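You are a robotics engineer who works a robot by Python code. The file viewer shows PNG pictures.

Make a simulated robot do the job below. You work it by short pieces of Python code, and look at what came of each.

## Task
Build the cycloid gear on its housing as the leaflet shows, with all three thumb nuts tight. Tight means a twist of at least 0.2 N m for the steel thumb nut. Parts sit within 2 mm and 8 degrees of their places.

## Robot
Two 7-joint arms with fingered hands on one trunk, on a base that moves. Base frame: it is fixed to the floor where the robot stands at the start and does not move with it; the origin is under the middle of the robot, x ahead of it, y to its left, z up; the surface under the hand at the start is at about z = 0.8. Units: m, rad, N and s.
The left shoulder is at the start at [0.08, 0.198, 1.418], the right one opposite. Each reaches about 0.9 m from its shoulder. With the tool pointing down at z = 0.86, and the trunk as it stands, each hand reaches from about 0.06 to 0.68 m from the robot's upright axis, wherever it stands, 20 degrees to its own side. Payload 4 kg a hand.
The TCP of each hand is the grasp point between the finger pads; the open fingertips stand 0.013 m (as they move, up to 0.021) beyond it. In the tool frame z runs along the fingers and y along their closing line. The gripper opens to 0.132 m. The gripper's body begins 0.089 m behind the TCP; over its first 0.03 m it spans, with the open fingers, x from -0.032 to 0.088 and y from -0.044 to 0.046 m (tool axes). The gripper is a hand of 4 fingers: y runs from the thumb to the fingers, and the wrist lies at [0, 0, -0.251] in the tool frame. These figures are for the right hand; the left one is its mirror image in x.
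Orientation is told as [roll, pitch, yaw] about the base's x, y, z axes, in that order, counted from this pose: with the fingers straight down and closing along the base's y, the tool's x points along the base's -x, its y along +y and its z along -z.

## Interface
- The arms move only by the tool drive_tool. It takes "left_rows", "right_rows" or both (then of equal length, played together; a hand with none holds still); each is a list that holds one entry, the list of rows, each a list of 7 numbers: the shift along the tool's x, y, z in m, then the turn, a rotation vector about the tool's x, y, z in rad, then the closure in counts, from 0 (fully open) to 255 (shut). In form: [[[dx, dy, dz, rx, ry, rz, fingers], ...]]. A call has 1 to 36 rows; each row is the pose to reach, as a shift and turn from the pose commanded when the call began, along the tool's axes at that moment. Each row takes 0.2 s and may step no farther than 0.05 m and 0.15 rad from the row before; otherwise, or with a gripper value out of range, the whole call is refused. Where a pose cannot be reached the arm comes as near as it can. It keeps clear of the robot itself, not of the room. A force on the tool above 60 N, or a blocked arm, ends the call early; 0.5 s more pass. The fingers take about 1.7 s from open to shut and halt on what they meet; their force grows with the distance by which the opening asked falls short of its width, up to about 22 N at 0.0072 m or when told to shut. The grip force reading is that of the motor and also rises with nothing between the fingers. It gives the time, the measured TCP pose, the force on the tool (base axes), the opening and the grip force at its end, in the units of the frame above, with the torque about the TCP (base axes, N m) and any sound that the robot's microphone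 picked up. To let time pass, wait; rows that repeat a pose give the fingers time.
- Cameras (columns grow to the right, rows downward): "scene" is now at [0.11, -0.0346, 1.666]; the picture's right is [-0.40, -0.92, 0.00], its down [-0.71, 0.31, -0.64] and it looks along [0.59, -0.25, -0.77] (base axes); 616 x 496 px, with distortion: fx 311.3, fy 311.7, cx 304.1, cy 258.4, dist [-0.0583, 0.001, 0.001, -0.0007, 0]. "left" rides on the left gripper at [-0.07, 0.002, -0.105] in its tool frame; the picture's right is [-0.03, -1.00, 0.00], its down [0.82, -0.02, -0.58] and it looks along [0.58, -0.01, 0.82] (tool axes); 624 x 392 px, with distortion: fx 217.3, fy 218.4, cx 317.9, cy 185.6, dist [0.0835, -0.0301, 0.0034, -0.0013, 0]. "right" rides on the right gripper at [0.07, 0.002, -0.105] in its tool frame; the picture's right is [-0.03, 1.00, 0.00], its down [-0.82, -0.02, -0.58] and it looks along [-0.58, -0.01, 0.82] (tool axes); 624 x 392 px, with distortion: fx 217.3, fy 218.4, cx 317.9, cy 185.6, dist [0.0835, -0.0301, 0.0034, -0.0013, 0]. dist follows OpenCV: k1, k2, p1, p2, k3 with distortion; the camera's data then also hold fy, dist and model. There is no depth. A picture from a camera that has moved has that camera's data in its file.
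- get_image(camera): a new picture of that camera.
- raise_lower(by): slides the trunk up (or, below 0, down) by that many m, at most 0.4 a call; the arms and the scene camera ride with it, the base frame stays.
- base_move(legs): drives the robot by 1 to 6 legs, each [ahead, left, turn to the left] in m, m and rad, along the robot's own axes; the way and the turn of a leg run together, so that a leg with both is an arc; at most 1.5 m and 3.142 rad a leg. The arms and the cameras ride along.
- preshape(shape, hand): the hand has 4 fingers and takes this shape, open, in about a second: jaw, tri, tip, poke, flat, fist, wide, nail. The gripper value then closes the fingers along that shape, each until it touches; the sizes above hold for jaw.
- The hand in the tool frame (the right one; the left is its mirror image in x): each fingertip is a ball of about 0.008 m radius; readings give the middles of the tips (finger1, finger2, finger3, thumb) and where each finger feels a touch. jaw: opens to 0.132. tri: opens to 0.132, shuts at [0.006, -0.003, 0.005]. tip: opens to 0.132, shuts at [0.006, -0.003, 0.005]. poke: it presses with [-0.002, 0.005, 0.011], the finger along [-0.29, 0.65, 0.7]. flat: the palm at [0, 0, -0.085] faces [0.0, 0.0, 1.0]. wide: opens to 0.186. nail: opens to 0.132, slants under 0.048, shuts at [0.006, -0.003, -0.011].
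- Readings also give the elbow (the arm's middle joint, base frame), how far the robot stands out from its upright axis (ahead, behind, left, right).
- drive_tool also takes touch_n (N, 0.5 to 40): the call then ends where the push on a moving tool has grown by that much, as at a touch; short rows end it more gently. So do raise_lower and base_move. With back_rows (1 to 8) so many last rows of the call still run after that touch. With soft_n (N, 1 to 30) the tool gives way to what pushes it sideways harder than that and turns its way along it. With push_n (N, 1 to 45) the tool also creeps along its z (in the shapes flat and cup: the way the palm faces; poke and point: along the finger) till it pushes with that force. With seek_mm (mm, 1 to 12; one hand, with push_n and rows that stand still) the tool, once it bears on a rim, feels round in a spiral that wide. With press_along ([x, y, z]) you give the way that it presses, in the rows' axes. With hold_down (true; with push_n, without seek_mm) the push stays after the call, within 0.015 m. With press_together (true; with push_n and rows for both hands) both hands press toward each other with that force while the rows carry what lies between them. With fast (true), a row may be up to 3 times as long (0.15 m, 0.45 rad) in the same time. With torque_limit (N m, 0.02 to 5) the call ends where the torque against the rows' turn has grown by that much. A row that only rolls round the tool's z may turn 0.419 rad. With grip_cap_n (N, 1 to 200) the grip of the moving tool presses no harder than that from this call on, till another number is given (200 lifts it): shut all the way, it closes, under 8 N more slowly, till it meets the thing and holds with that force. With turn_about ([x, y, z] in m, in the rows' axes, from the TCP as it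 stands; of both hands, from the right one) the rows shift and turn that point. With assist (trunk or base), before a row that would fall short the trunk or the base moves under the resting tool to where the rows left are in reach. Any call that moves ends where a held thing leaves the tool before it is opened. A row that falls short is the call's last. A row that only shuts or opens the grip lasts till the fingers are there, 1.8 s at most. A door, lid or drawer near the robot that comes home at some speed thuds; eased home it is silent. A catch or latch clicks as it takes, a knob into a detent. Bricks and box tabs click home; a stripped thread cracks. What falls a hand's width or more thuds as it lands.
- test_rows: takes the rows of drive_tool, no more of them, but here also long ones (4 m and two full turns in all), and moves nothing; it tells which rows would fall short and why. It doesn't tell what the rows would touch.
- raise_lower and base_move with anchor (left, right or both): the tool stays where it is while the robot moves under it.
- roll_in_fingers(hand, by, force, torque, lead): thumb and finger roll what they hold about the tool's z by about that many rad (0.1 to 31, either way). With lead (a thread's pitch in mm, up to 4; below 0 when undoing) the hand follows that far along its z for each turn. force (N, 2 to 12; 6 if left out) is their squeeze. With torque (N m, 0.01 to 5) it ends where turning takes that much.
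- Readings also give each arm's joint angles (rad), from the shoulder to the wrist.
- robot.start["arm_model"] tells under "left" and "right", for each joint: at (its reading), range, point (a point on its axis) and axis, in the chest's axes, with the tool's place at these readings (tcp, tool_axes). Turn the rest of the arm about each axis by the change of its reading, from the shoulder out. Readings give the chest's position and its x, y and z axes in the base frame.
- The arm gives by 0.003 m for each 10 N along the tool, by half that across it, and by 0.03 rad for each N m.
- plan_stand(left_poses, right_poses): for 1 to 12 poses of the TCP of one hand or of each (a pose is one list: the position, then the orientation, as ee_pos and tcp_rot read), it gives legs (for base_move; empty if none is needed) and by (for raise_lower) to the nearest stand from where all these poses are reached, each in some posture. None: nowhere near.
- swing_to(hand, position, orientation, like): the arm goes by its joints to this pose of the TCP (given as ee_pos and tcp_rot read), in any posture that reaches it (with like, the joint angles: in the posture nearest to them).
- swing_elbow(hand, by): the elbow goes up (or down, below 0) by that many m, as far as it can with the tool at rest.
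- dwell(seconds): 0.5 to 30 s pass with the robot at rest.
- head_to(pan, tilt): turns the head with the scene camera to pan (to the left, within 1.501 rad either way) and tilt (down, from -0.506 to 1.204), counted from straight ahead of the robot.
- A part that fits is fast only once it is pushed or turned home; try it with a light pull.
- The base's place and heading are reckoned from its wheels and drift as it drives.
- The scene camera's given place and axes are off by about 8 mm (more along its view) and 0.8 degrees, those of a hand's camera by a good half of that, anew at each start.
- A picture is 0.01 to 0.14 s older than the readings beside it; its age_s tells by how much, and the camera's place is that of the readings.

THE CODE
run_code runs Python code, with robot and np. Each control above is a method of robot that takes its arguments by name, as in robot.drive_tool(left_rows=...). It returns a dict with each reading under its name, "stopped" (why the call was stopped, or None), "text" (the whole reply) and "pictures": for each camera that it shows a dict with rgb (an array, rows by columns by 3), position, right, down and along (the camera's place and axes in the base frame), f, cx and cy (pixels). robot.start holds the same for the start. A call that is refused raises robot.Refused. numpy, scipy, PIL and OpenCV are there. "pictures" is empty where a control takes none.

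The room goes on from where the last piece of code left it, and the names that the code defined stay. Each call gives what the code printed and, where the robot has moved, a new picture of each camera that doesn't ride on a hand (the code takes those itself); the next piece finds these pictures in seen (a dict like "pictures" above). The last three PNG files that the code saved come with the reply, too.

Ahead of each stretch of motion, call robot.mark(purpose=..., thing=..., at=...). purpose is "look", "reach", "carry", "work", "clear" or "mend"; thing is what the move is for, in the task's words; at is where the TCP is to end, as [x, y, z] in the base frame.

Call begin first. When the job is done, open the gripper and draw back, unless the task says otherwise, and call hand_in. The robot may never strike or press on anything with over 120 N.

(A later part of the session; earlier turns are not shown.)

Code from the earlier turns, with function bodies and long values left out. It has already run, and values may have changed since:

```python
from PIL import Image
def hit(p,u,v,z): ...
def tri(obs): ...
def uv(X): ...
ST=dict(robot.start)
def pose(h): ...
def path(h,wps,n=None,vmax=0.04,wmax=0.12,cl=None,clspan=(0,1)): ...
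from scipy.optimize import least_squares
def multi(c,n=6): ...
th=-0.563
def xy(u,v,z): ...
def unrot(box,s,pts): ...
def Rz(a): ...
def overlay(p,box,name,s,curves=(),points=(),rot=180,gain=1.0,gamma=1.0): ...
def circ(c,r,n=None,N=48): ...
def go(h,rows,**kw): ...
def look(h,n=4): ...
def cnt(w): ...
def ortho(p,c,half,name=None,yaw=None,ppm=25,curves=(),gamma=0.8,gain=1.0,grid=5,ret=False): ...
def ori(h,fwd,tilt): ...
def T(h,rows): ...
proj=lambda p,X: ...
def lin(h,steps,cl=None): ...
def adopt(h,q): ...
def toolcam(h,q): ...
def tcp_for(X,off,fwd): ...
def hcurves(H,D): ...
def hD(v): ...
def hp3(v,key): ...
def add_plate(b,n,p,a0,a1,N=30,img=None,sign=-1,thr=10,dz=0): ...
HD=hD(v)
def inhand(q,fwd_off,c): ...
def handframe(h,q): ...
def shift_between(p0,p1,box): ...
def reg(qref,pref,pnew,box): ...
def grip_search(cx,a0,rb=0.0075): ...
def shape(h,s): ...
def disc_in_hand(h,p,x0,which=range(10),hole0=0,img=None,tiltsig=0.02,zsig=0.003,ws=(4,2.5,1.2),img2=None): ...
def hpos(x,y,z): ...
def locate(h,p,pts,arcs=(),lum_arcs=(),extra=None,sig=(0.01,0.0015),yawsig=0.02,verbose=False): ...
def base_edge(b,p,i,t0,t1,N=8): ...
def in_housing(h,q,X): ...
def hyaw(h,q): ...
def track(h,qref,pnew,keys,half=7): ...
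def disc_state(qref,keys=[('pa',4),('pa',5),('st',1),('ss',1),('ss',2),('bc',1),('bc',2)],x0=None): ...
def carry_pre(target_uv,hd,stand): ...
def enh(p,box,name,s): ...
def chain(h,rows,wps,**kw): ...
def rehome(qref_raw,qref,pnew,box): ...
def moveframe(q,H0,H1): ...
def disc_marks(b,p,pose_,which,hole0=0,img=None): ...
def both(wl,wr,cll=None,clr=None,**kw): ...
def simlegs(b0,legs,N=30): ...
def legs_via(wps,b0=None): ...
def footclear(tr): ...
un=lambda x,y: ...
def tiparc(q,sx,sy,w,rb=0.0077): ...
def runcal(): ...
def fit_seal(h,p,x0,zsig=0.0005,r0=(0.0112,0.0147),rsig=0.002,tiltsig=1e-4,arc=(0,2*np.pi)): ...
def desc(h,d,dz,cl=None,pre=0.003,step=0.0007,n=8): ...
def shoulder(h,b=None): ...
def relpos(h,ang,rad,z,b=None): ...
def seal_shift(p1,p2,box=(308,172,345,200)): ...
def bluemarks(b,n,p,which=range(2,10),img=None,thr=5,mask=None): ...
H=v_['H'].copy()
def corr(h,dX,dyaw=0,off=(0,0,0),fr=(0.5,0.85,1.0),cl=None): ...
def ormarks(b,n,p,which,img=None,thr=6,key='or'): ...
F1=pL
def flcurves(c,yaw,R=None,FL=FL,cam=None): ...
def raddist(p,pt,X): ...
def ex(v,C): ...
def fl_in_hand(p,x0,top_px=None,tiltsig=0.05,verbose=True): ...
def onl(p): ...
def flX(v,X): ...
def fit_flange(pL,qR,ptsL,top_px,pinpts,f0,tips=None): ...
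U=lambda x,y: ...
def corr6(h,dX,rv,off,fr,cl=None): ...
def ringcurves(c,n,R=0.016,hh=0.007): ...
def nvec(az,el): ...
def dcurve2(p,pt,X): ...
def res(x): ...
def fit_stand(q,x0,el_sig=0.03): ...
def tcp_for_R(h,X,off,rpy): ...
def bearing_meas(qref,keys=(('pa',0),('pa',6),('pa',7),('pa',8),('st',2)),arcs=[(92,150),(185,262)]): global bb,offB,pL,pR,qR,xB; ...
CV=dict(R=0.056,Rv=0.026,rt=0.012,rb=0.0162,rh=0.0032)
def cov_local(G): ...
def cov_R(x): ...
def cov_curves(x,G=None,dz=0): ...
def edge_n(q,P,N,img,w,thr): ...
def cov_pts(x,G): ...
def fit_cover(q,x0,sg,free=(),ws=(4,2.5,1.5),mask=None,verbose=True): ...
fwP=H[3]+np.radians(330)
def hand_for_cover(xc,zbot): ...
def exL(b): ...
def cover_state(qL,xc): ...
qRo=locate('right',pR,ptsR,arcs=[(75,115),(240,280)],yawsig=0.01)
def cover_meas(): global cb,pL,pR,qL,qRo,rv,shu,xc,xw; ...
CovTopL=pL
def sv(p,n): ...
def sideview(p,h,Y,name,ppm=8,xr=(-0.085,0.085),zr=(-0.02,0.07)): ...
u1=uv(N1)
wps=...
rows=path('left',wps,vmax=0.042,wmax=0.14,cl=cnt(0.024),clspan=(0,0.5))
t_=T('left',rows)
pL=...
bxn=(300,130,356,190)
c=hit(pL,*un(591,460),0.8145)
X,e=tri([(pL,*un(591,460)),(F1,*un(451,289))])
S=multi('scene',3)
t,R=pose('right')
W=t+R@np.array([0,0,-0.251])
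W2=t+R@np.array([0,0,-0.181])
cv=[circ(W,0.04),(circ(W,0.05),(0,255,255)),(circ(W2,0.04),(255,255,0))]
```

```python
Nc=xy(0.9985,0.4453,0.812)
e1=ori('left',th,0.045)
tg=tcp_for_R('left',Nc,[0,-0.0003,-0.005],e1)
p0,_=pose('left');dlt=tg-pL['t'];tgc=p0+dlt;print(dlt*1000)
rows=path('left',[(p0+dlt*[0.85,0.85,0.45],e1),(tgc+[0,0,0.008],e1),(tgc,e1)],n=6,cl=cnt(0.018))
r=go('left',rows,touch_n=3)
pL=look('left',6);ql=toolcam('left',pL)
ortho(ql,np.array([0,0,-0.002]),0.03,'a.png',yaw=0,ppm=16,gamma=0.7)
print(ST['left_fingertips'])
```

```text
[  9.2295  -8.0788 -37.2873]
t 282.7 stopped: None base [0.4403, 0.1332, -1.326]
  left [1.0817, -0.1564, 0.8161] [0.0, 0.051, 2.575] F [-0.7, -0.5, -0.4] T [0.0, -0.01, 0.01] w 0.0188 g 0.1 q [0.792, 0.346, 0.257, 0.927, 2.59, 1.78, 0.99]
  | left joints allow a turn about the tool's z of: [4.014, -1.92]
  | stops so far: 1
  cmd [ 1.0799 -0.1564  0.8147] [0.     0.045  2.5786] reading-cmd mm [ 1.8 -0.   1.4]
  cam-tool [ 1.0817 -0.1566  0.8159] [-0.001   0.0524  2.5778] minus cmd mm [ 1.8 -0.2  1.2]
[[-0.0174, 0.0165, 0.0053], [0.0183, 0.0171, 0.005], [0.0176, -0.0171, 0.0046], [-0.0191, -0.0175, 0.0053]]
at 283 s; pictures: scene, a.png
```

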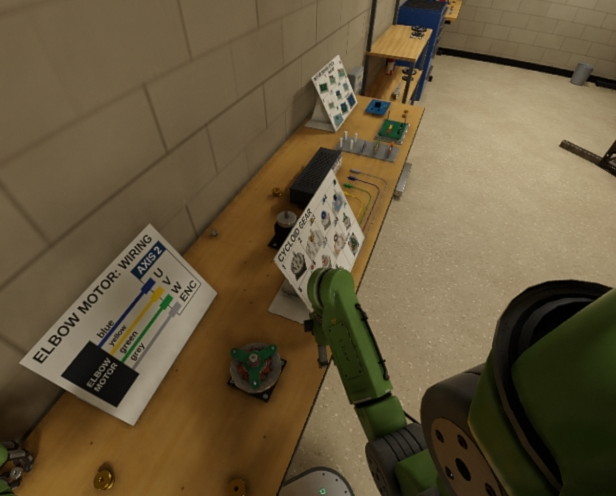

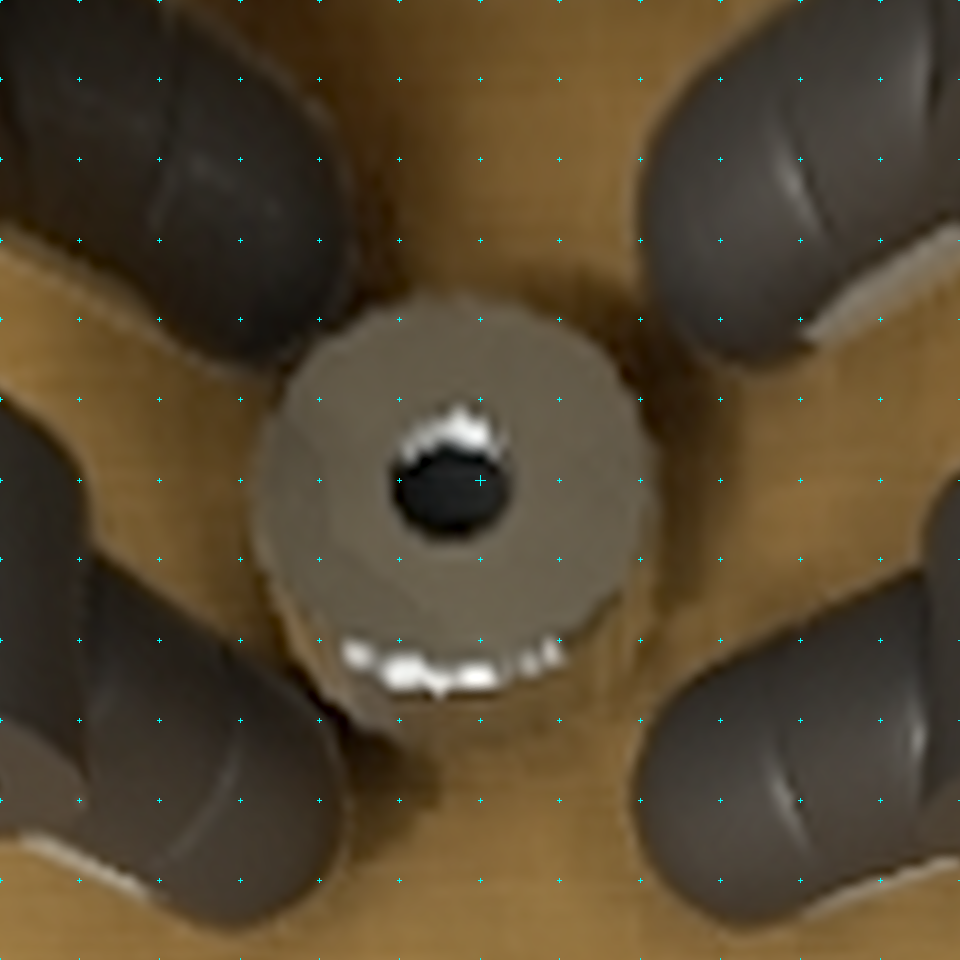

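```python
d=handframe('left',pL)@np.array([-0.0021,0,0]);d[2]=0
rows=lin('left',[d*0.8],cl=cnt(0.015))+lin('left',[d],cl=cnt(0.010))+lin('left',[d]*3,cl=255)
r=go('left',rows,grip_cap_n=7)
r=go('left',[[0,0,0,0,0,0,255.]]*3,grip_cap_n=22)
print(ST['left_fingertips'])
pL=look('left',6);ql=toolcam('left',pL)
ortho(ql,np.array([0,0,-0.001]),0.03,'a.png',yaw=0,ppm=16,gamma=0.7)
```

```text
t 284.6 stopped: None base [0.4403, 0.1332, -1.326]
  left [1.0814, -0.1543, 0.8168] [0.0, 0.051, 2.575] F [0.3, -0.8, 0.0] T [-0.02, -0.02, 0.01] w 0.0002 g 4.7 q [0.796, 0.342, 0.26, 0.93, 2.588, 1.784, 0.984]
  | left joints allow a turn about the tool's z of: [4.014, -1.92]
  | stops so far: 1
  cmd [ 1.081  -0.1546  0.8147] [0.     0.045  2.5786] reading-cmd mm [0.4 0.3 2.1]
t 285.3 stopped: None base [0.4403, 0.1332, -1.326]
  left [1.0815, -0.1542, 0.8167] [0.0, 0.051, 2.575] F [-0.5, -0.8, -0.1] T [-0.02, 0.03, 0.05] w 0.0002 g 15.2 q [0.796, 0.342, 0.26, 0.93, 2.588, 1.784, 0.984]
  | left joints allow a turn about the tool's z of: [4.014, -1.92]
  | stops so far: 1
  cmd [ 1.081  -0.1546  0.8147] [0.     0.045  2.5786] reading-cmd mm [0.5 0.4 2. ]
[[-0.0181, 0.0043, 0.0054], [0.0183, 0.0051, 0.0045], [0.0179, -0.0054, 0.0045], [-0.0195, -0.0051, 0.0049]]
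  cam-tool [ 1.0813 -0.1548  0.8175] [-0.0008  0.0525  2.5765] minus cmd mm [ 0.3 -0.2  2.8]
at 285 s; pictures: scene, a.png
```

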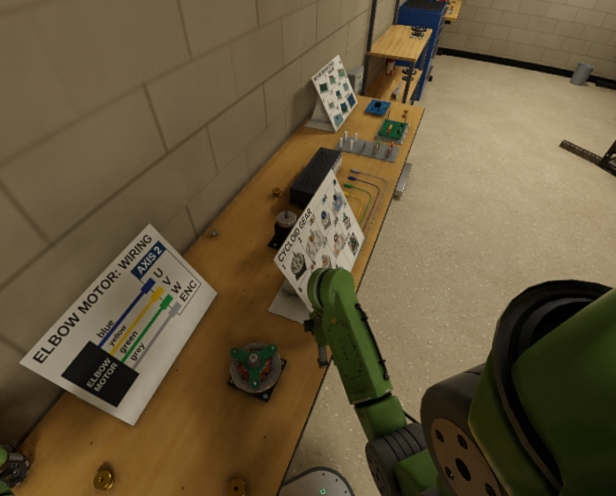

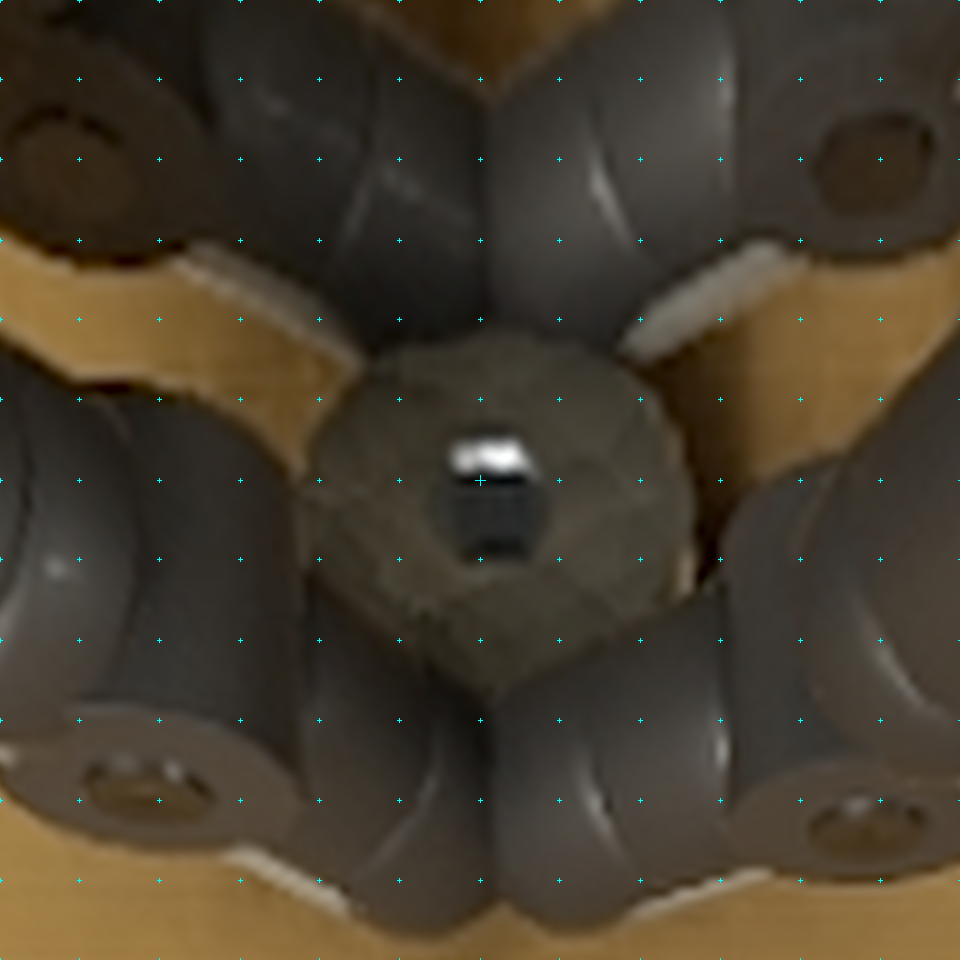

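```python
S0w=hp3({'H':H},('st',0))
robot.mark(purpose="carry",thing="first steel thumb nut",at=[float(S0w[0]),float(S0w[1]),0.905])
N1b=pL
bk=xy(-1,0,0)
r=go('left',lin('left',[[0,0,0.004],bk*0.001+[0,0,0.012],bk*0.005+[0,0,0.024]]))
pL=look('left',6);ql=toolcam('left',pL)
ortho(ql,np.array([0,0,-0.0025]),0.03,'a.png',yaw=0,ppm=16,gamma=0.7)
```

```text
t 286.5 stopped: None base [0.4403, 0.1332, -1.326]
  left [1.0778, -0.1516, 0.8406] [-0.001, 0.052, 2.577] F [-0.3, 0.8, -1.0] T [-0.02, 0.01, -0.02] w 0.0002 g 15.4 q [0.798, 0.283, 0.332, 1.0, 2.534, 1.897, 0.929]
  | left joints allow a turn about the tool's z of: [4.014, -2.094]
  | stops so far: 1
  cmd [ 1.0768 -0.152   0.8387] [0.     0.045  2.5786] reading-cmd mm [1.  0.4 1.9]
  cam-tool [ 1.0787 -0.1525  0.8415] [-0.0016  0.0539  2.5756] minus cmd mm [ 1.9 -0.5  2.8]
at 286 s; pictures: scene, a.png
```

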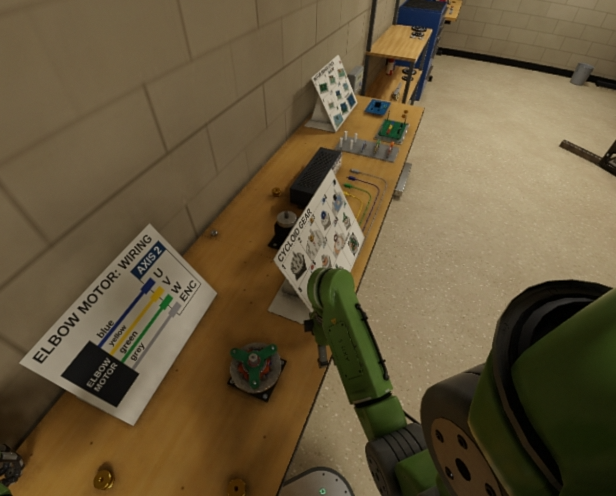

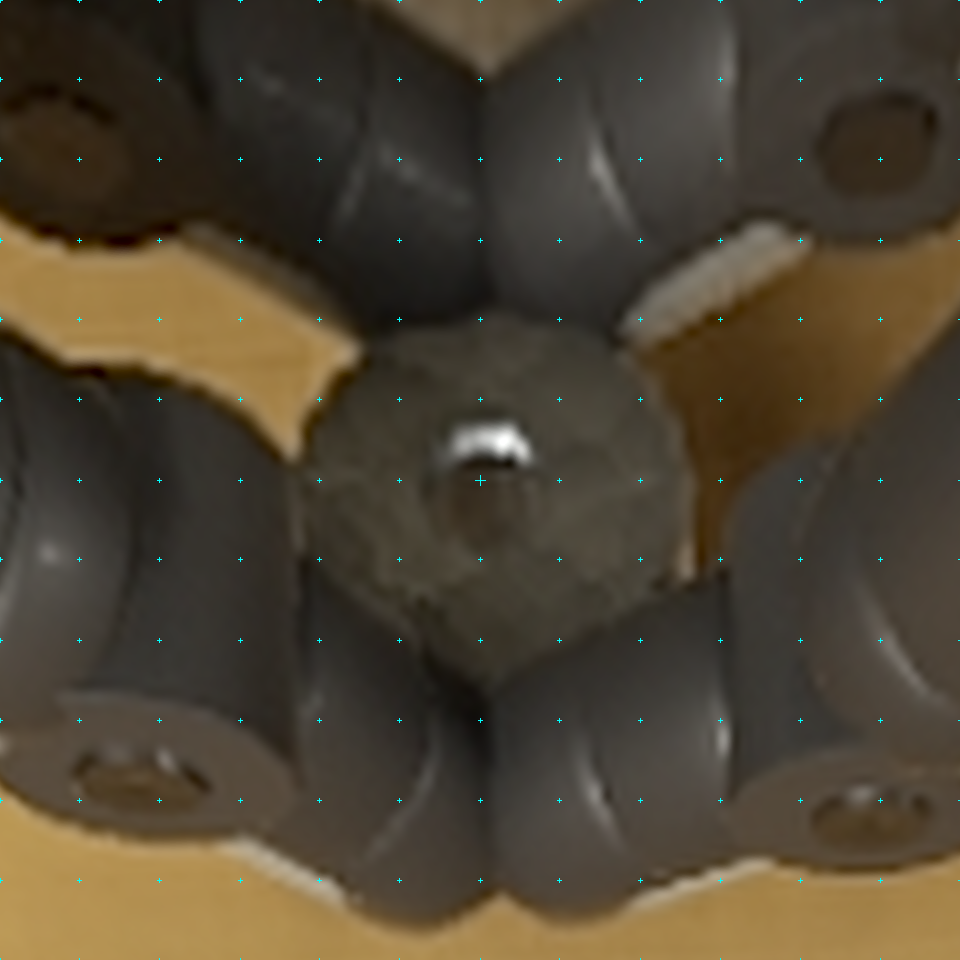

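```python
offN=np.array([0.0006,-0.001,-0.0158]);N1c=pL
hdN=th+np.radians(38);e1=ori('left',hdN,0.0525)
S0w=hp3({'H':H},('st',0))+[0,0,0.001]
tg=tcp_for_R('left',S0w+[0,0,0.009],offN,e1);print(tg)
wps=[(xy(0.89,0.425,0.925),ori('left',th,0.05)),(xy(0.785,0.31,0.97),ori('left',th+np.radians(8),0.05)),(xy(0.695,0.145,0.96),ori('left',th+np.radians(25),0.05)),(tg+xy(0.004,0.02,0.017),e1),(tg,e1)]
rows=path('left',wps,vmax=0.036);t_=T('left',rows);print(len(rows),t_)
if t_.startswith('every'):
    r=go('left',rows)
    pL=look('left',6);pR=look('right',6);ql=toolcam('left',pL)
    ortho(ql,np.array([0,0,-0.0025]),0.03,'a.png',yaw=0,ppm=16,gamma=0.7)
    overlay(pL,(200,0,520,260),'b.png',4,hcurves(H,HD)[18:25],gamma=0.6)
    overlay(pR,(255,295,365,385),'c.png',11,[],gamma=0.65)
```

```text
[ 0.5468 -0.3406  0.918 ]
18 every row is in reach
t 291.4 stopped: None base [0.4403, 0.1332, -1.326]
  left [0.5449, -0.3414, 0.9164] [0.0, 0.056, -3.04] F [1.2, 0.7, -0.8] T [0.02, 0.0, -0.02] w 0.0002 g 15.2 q [-0.504, 0.178, 0.414, 1.269, 2.176, 2.4, 2.583]
  | left joints allow a turn about the tool's z of: [5.934, -0.524]
  | stops so far: 1
  cmd [ 0.5468 -0.3406  0.918 ] [ 0.      0.0525 -3.0414] reading-cmd mm [-1.9 -0.8 -1.6]
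  cam-tool [ 0.5457 -0.3402  0.9195] [ 0.0006  0.0584 -3.0414] minus cmd mm [-1.1  0.4  1.5]
  cam-tool [ 0.3168 -0.3136  0.8927] [-0.0008  0.0014 -0.0013] minus cmd mm [-2.1  0.  -2.3]
at 291 s; pictures: scene, a.png, b.png, c.png
```

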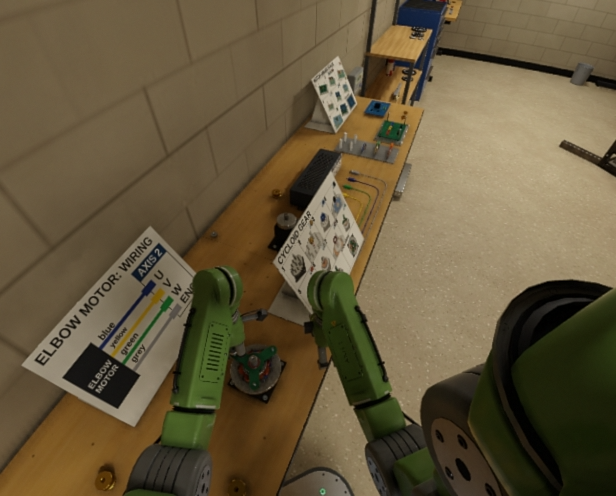

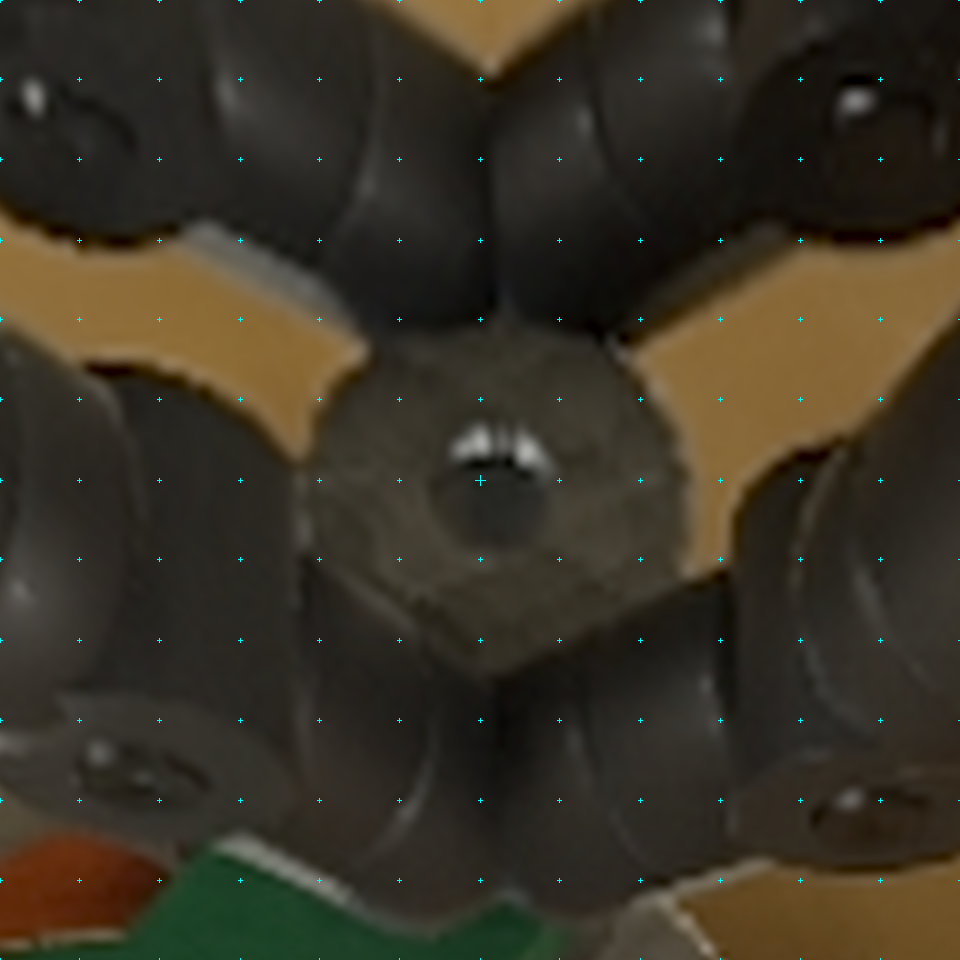

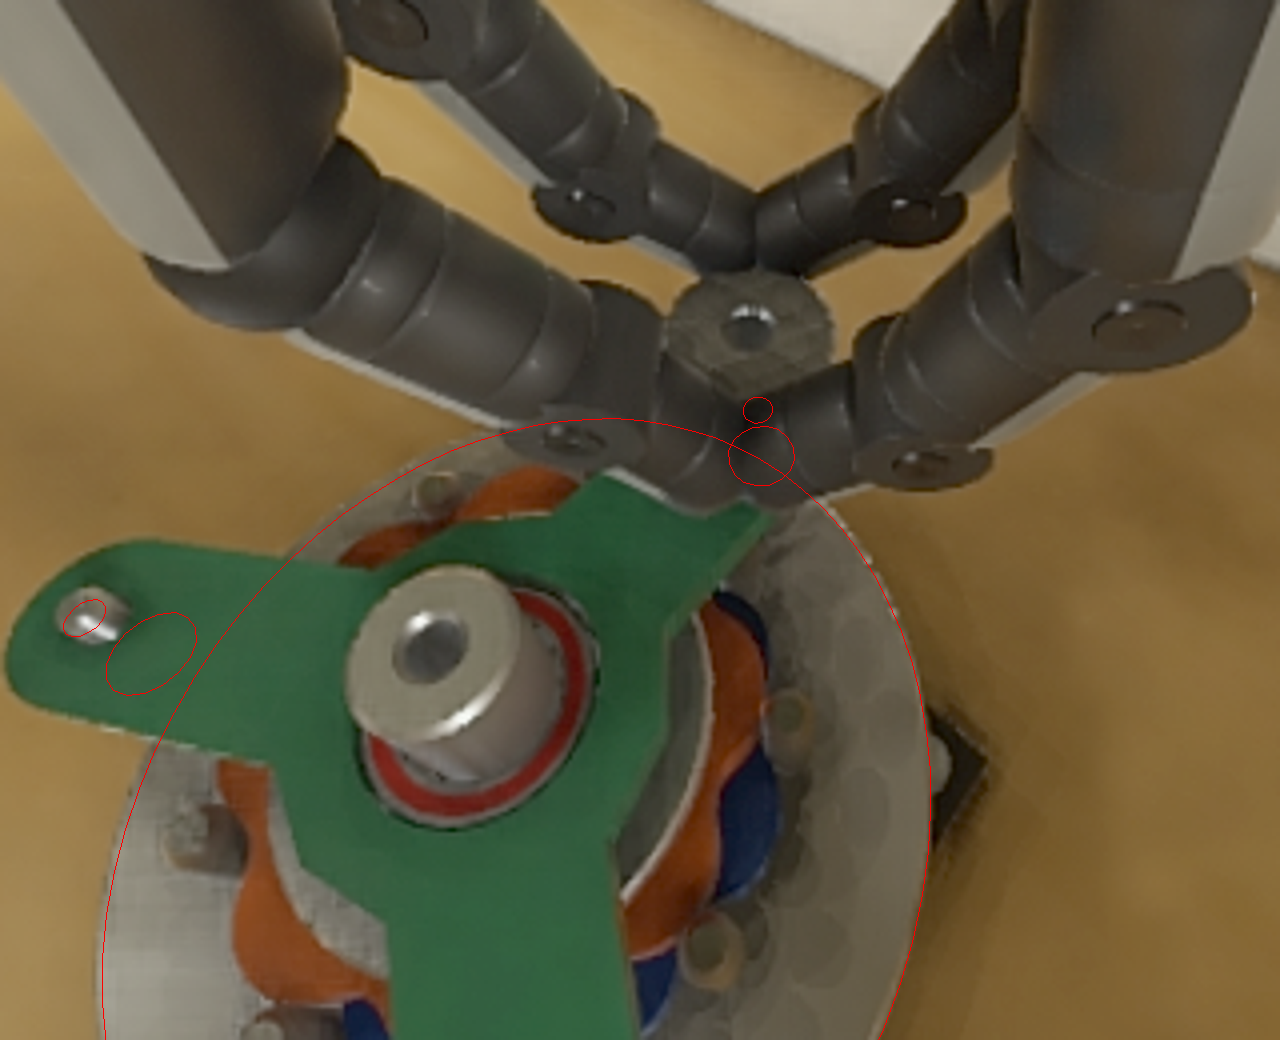

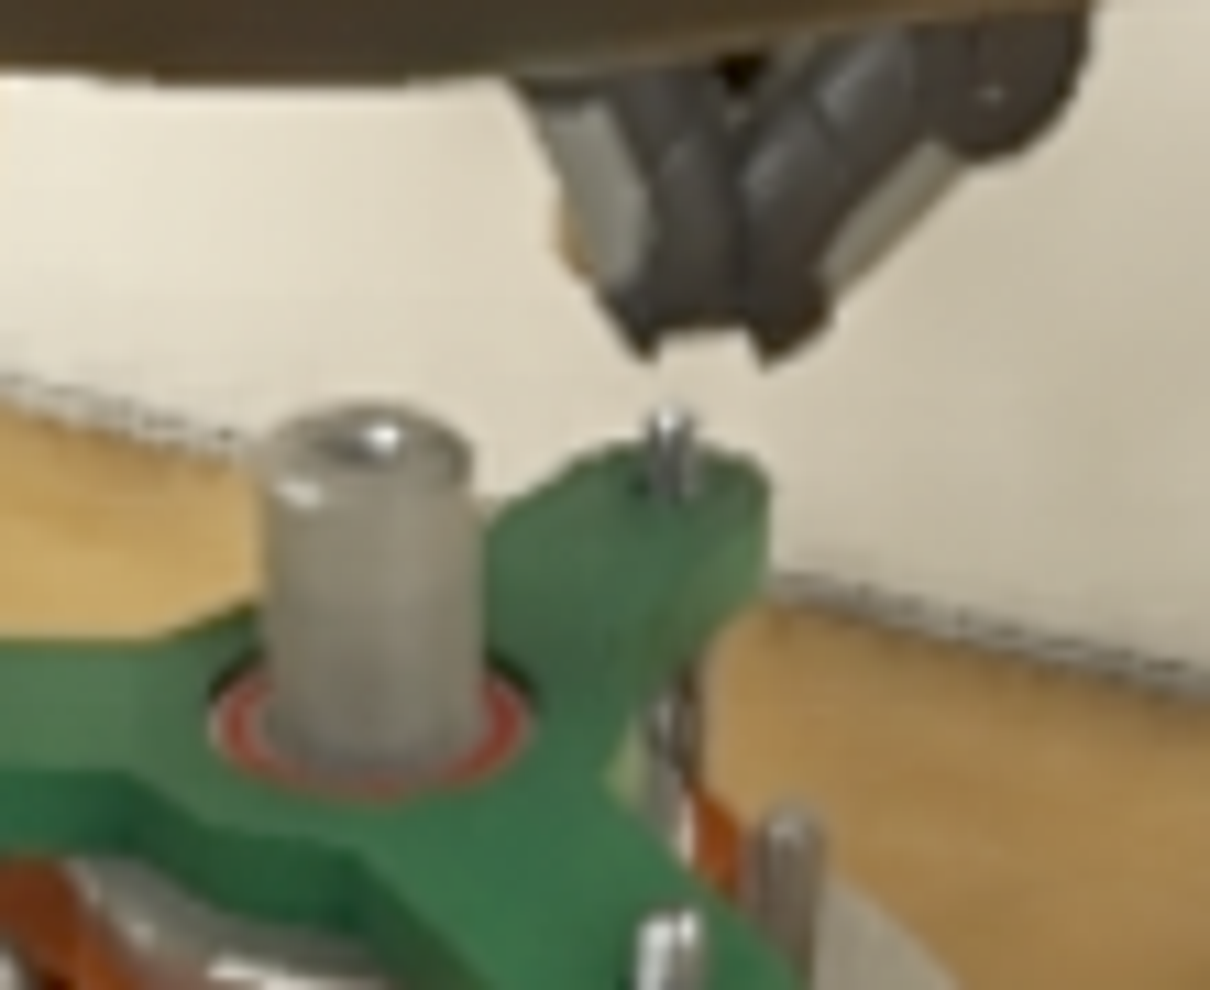

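```python
def cov_fit2(q,x0,sg,ws=(5,3,1.5),verbose=True,skipbore=True):
    """outline only (holes are filled now)"""
    a=q['rgb'].astype(float);imG=a[...,1]-a[...,0];x=np.array(x0,float);mu=x.copy();sg=np.array(sg)
    for w in ws:
        P,N,K=cov_pts(x,CV);dv=P-q['position'];away=np.sum(dv*N,1)>0
        A_=np.where((K==0)&away)[0];i,pt,n=edge_n(q,P[A_],N[A_],imG,w,12);I=A_[i]
        B_=np.where((K==0)&~away)[0];dz=np.array([0,0,-0.008])
        i2,pt2,n2=edge_n(q,P[B_]+dz,N[B_],imG,w,10);I2=B_[i2]
        def res(x):
            P=cov_pts(x,CV)[0];r=np.r_[np.sum((proj(q,P[I])-pt)*n,1)/0.3,np.sum((proj(q,P[I2]+dz)-pt2)*n2,1)/0.9 if len(I2) else []]
            return np.r_[0.7*np.sign(r)*np.sqrt(np.log1p(r*r)),(x-mu)/sg]
        s=least_squares(res,x,x_scale=np.minimum(sg,0.002));x=s.x
    sd=np.sqrt(np.diag(np.linalg.inv(s.jac.T@s.jac)))
    if verbose: print('  cover',(x[:3]*1000).round(2),'yaw,tilts deg',np.degrees(x[3:6]).round(2),'sd',(sd[:3]*1000).round(2),np.degrees(sd[3:6]).round(2),'med',np.median(np.abs(s.fun)).round(2),len(I),len(I2))
    return x
xs0=np.r_[H[:2],H[2]+0.035,fwP,0,0];SG=[.004,.004,.004,.02,.002,.002]
xT=cov_fit2(CovTopL,xs0,SG)
im=Image.new('RGB',(1440,480))
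for k in range(3):
    X=xT[:3]+cov_R(xT)@Rz(2*np.pi/3*k)@[0.056,0,0.008];u=proj(CovTopL,X)[0].astype(int)
    overlay(CovTopL,(u[0]-15,u[1]-15,u[0]+15,u[1]+15),'t.png',16,[circ(X,0.0025),(circ(X-[0,0,0.008],0.0033),(255,255,0))],gamma=0.7);im.paste(Image.open('t.png'),(480*k,0))
im.save('a.png')
xN=cov_fit2(pL,xs0,SG)
overlay(pL,(200,0,520,260),'b.png',4,cov_curves(xN)+[circ(xN[:3]+cov_R(xN)@Rz(2*np.pi/3*k)@[0.056,0,0.008],0.0025) for k in range(3)],gamma=0.6)
```

```text
cover [ 500.14 -308.9   887.07] yaw,tilts deg [206.51  -0.02  -0.01] sd [0.06 0.06 0.13] [0.06 0.11 0.1 ] med 0.29 63 14
  cover [ 500.83 -308.41  886.8 ] yaw,tilts deg [206.13  -0.02   0.  ] sd [0.17 0.39 0.49] [0.16 0.11 0.11] med 0.37 34 14
at 291 s; pictures: t.png, a.png, b.png
```

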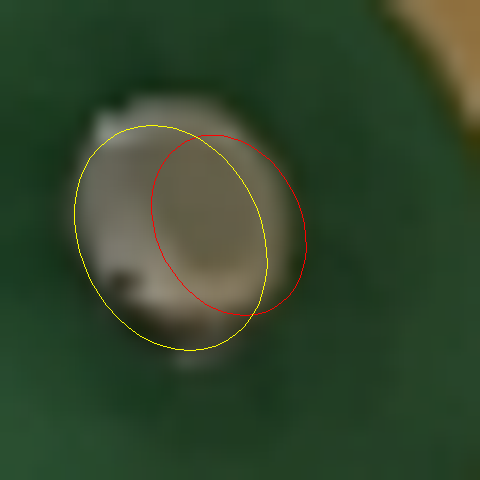

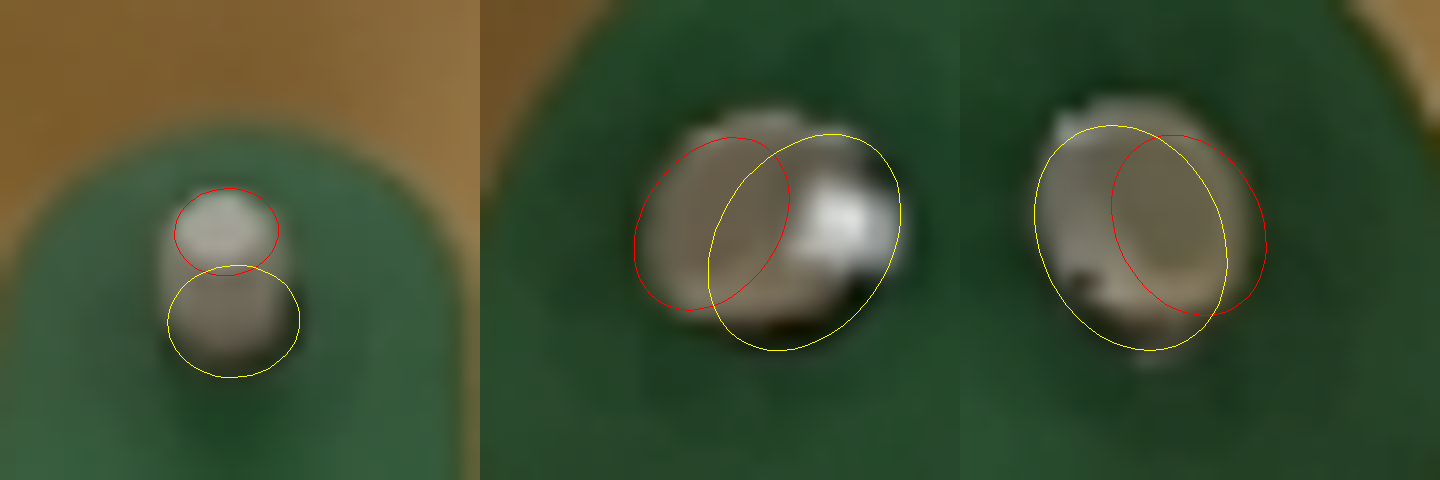

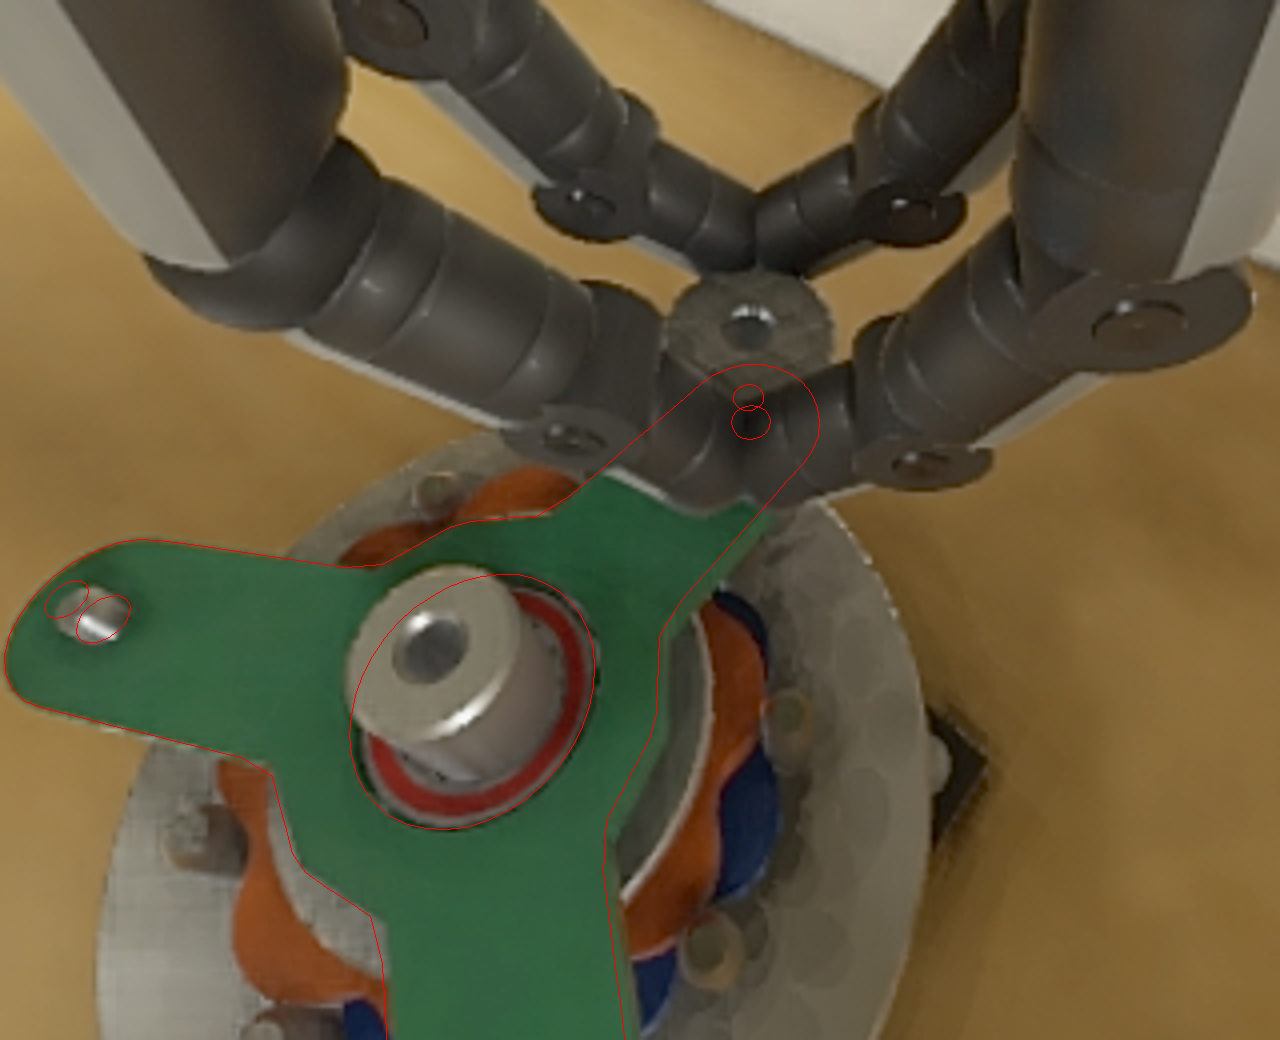

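```python
KEYS=[('pa',i) for i in range(9)]+[('st',i) for i in range(3)]
def assign(p,box,s,clicks):
    out={}
    for c in clicks:
        u=np.array(unrot(box,s,{0:c})[0]);ds=[np.linalg.norm(proj(p,hp3({'H':H},k))[0]-u) for k in KEYS];k=KEYS[int(np.argmin(ds))];out[k]=u;print(k,round(min(ds),1),end='; ')
    print();return out
bxs=(200,0,520,260)
pts=assign(pL,bxs,4,[(434,490),(791,717),(712,947),(190,832),(78,611)])
shu=unrot(bxs,4,{0:(431,648)})[0]
qL=locate('left',pL,pts,arcs=[(15,32),(85,125),(245,300),(-25,-8)],extra=exL,yawsig=0.005)
xN=cov_fit2(qL,xs0,SG)
def nut_err(h,q,offN,k):
    nb=q['t']+handframe(h,q)@offN;e=nb-hp3({'H':H},('st',k));print('nut bottom - stud top: housing mm',(Rz(H[3]).T@e*1000).round(2),' hand mm',(handframe(h,q).T@e*1000).round(2));return Rz(H[3]).T@e
offN=np.array([0.0009,-0.0012,-0.016])
eN=nut_err('left',qL,offN,0)
nb=qL['t']+handframe('left',qL)@offN
print('by cover',Rz(H[3]).T@(nb-(xN[:3]+cov_R(xN)@Rz(2*np.pi/3)@[0.056,0,0.007]))*1000)
overlay(qL,bxs,'b.png',4,hcurves(H,HD)[:25]+[(c,(255,255,0)) for c in cov_curves(xs0)],gamma=0.6)
q=reg(qRo,qRo,pR,(275,215,385,255))
Hf=handframe('left',qL);tips=[qL['t']+qL['R']@np.array(t) for t in ST['left_fingertips']]
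overlay(q,(255,295,365,385),'c.png',11,[circ(hp3({'H':H},('st',0)),0.003),(circ(nb,0.006),(255,255,0)),(circ(nb+[0,0,0.0133],0.0125),(255,255,0)),(circ(nb+[0,0,0.0065],0.0125),(255,255,0))]+[(circ(t,0.008,t-q['position']),(0,255,255)) for t in tips],gamma=0.65)
```

```text
('pa', 4) 1.4; ('pa', 1) 1.2; ('pa', 0) 1.7; ('pa', 6) 2.7; ('st', 1) 2.5; 
  located: d mm [-0.5 -0.  -1.7  0.1  0.4  1.3] sd [0.13 0.19 0.34 1.47 1.44 2.03] pt res [-0.3  1.5  0.5  1.2  1.1 -0.6  0.3 -1.8 -0.6  0.6 -1.2  0.3]
  cover [ 500.25 -308.97  885.59] yaw,tilts deg [206.34  -0.01  -0.  ] sd [0.18 0.4  0.5 ] [0.15 0.11 0.11] med 0.28 34 13
nut bottom - stud top: housing mm [ 0.89 -1.42  9.65]  hand mm [-0.2  -1.1   9.73]
by cover [ 1.9367 -0.8926  9.1746]
  shift [-0.0911 -0.1968] 0.992
at 291 s; pictures: b.png, c.png
```

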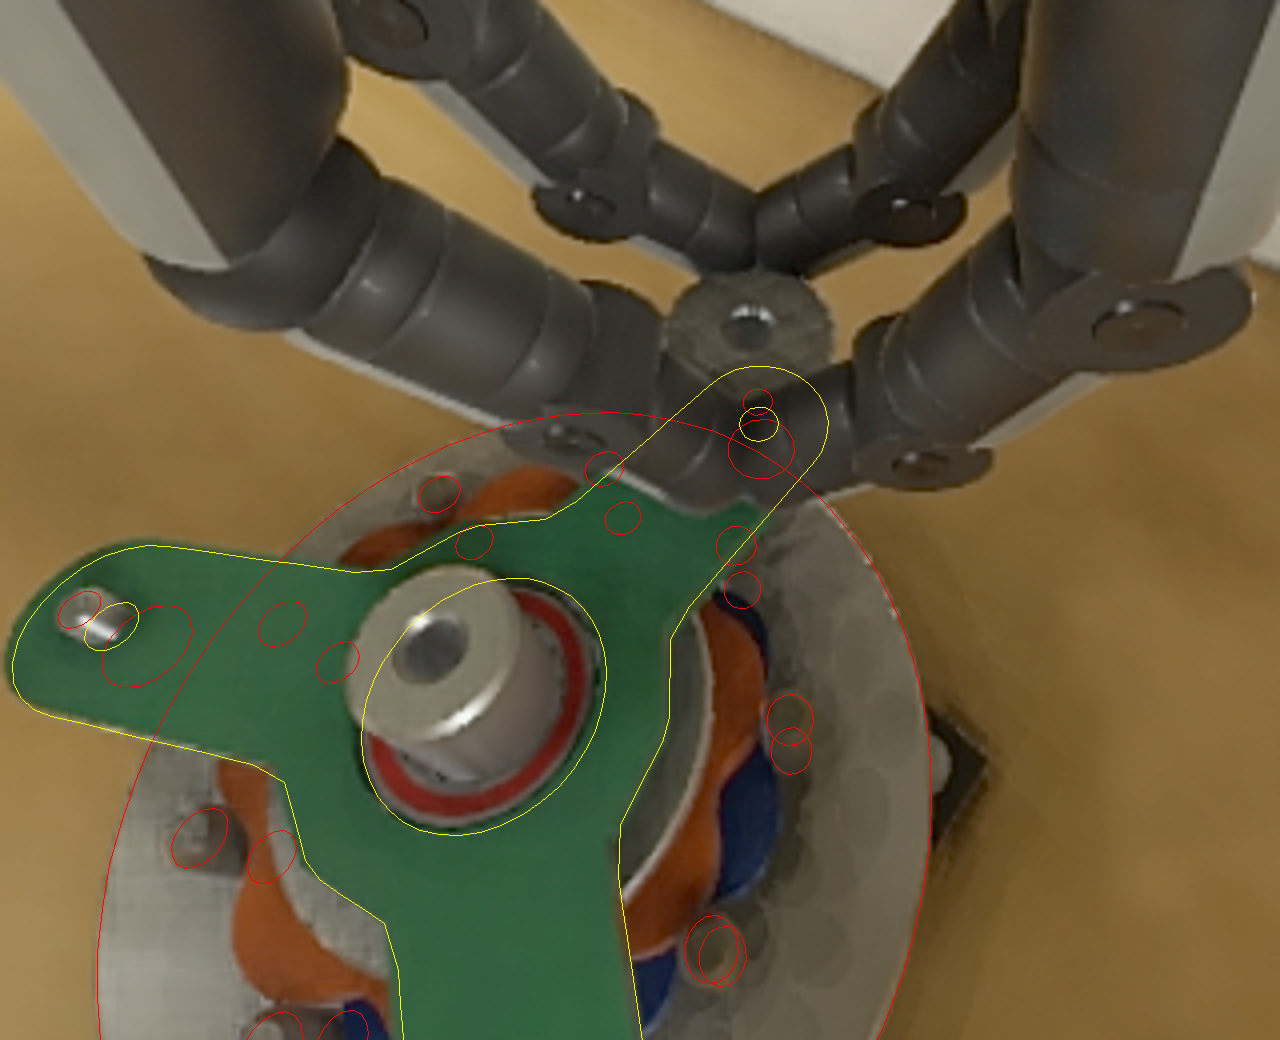

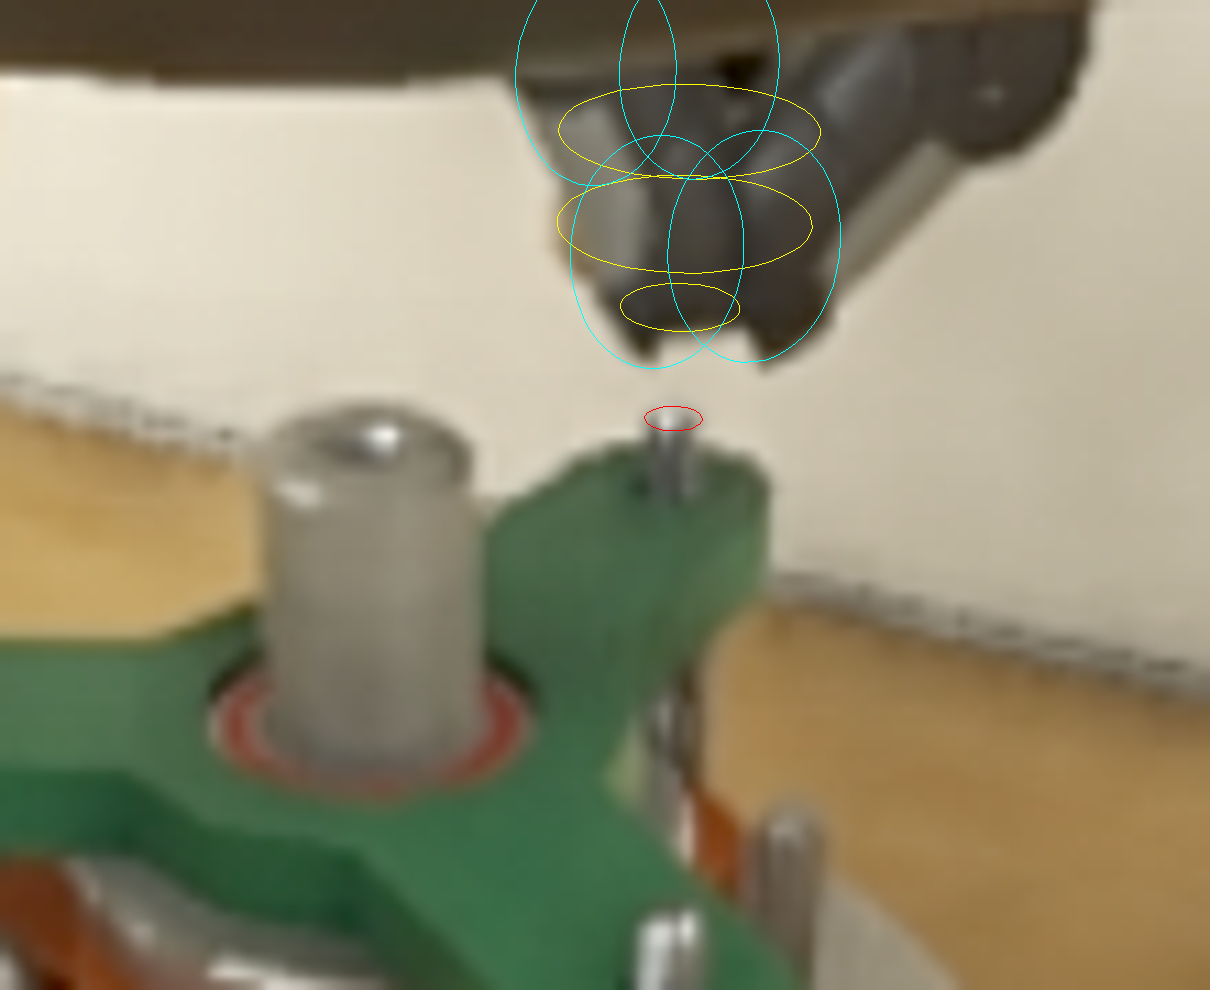

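```python
qLref=qL
r=go('left',corr('left',[-0.0011,0.0012,-0.007],fr=((0.6,0.3),(0.95,0.7),(1,0.93),(1,1))),touch_n=2)
pL=look('left',6);pR=look('right',6)
overlay(pL,bxs,'b.png',4,[],gamma=0.6)
overlay(pR,(255,295,365,385),'c.png',11,[],gamma=0.65)
```

```text
t 292.4 stopped: None base [0.4403, 0.1332, -1.326]
  left [0.548, -0.3415, 0.9123] [0.0, 0.056, -3.04] F [0.0, -0.4, 0.3] T [0.03, 0.01, -0.01] w 0.0002 g 14.8 q [-0.501, 0.182, 0.394, 1.267, 2.199, 2.37, 2.601]
  | left joints allow a turn about the tool's z of: [5.934, -0.349]
  | stops so far: 1
  cmd [ 0.5484 -0.3403  0.911 ] [ 0.      0.0525 -3.0414] reading-cmd mm [-0.4 -1.2  1.3]
  cam-tool [ 0.5486 -0.3415  0.9113] [-0.0014  0.057  -3.0387] minus cmd mm [ 0.2 -1.2  0.3]
  cam-tool [ 0.3168 -0.3137  0.8926] [-0.0006  0.0014 -0.0012] minus cmd mm [-2.1 -0.2 -2.4]
at 292 s; pictures: scene, b.png, c.png
```

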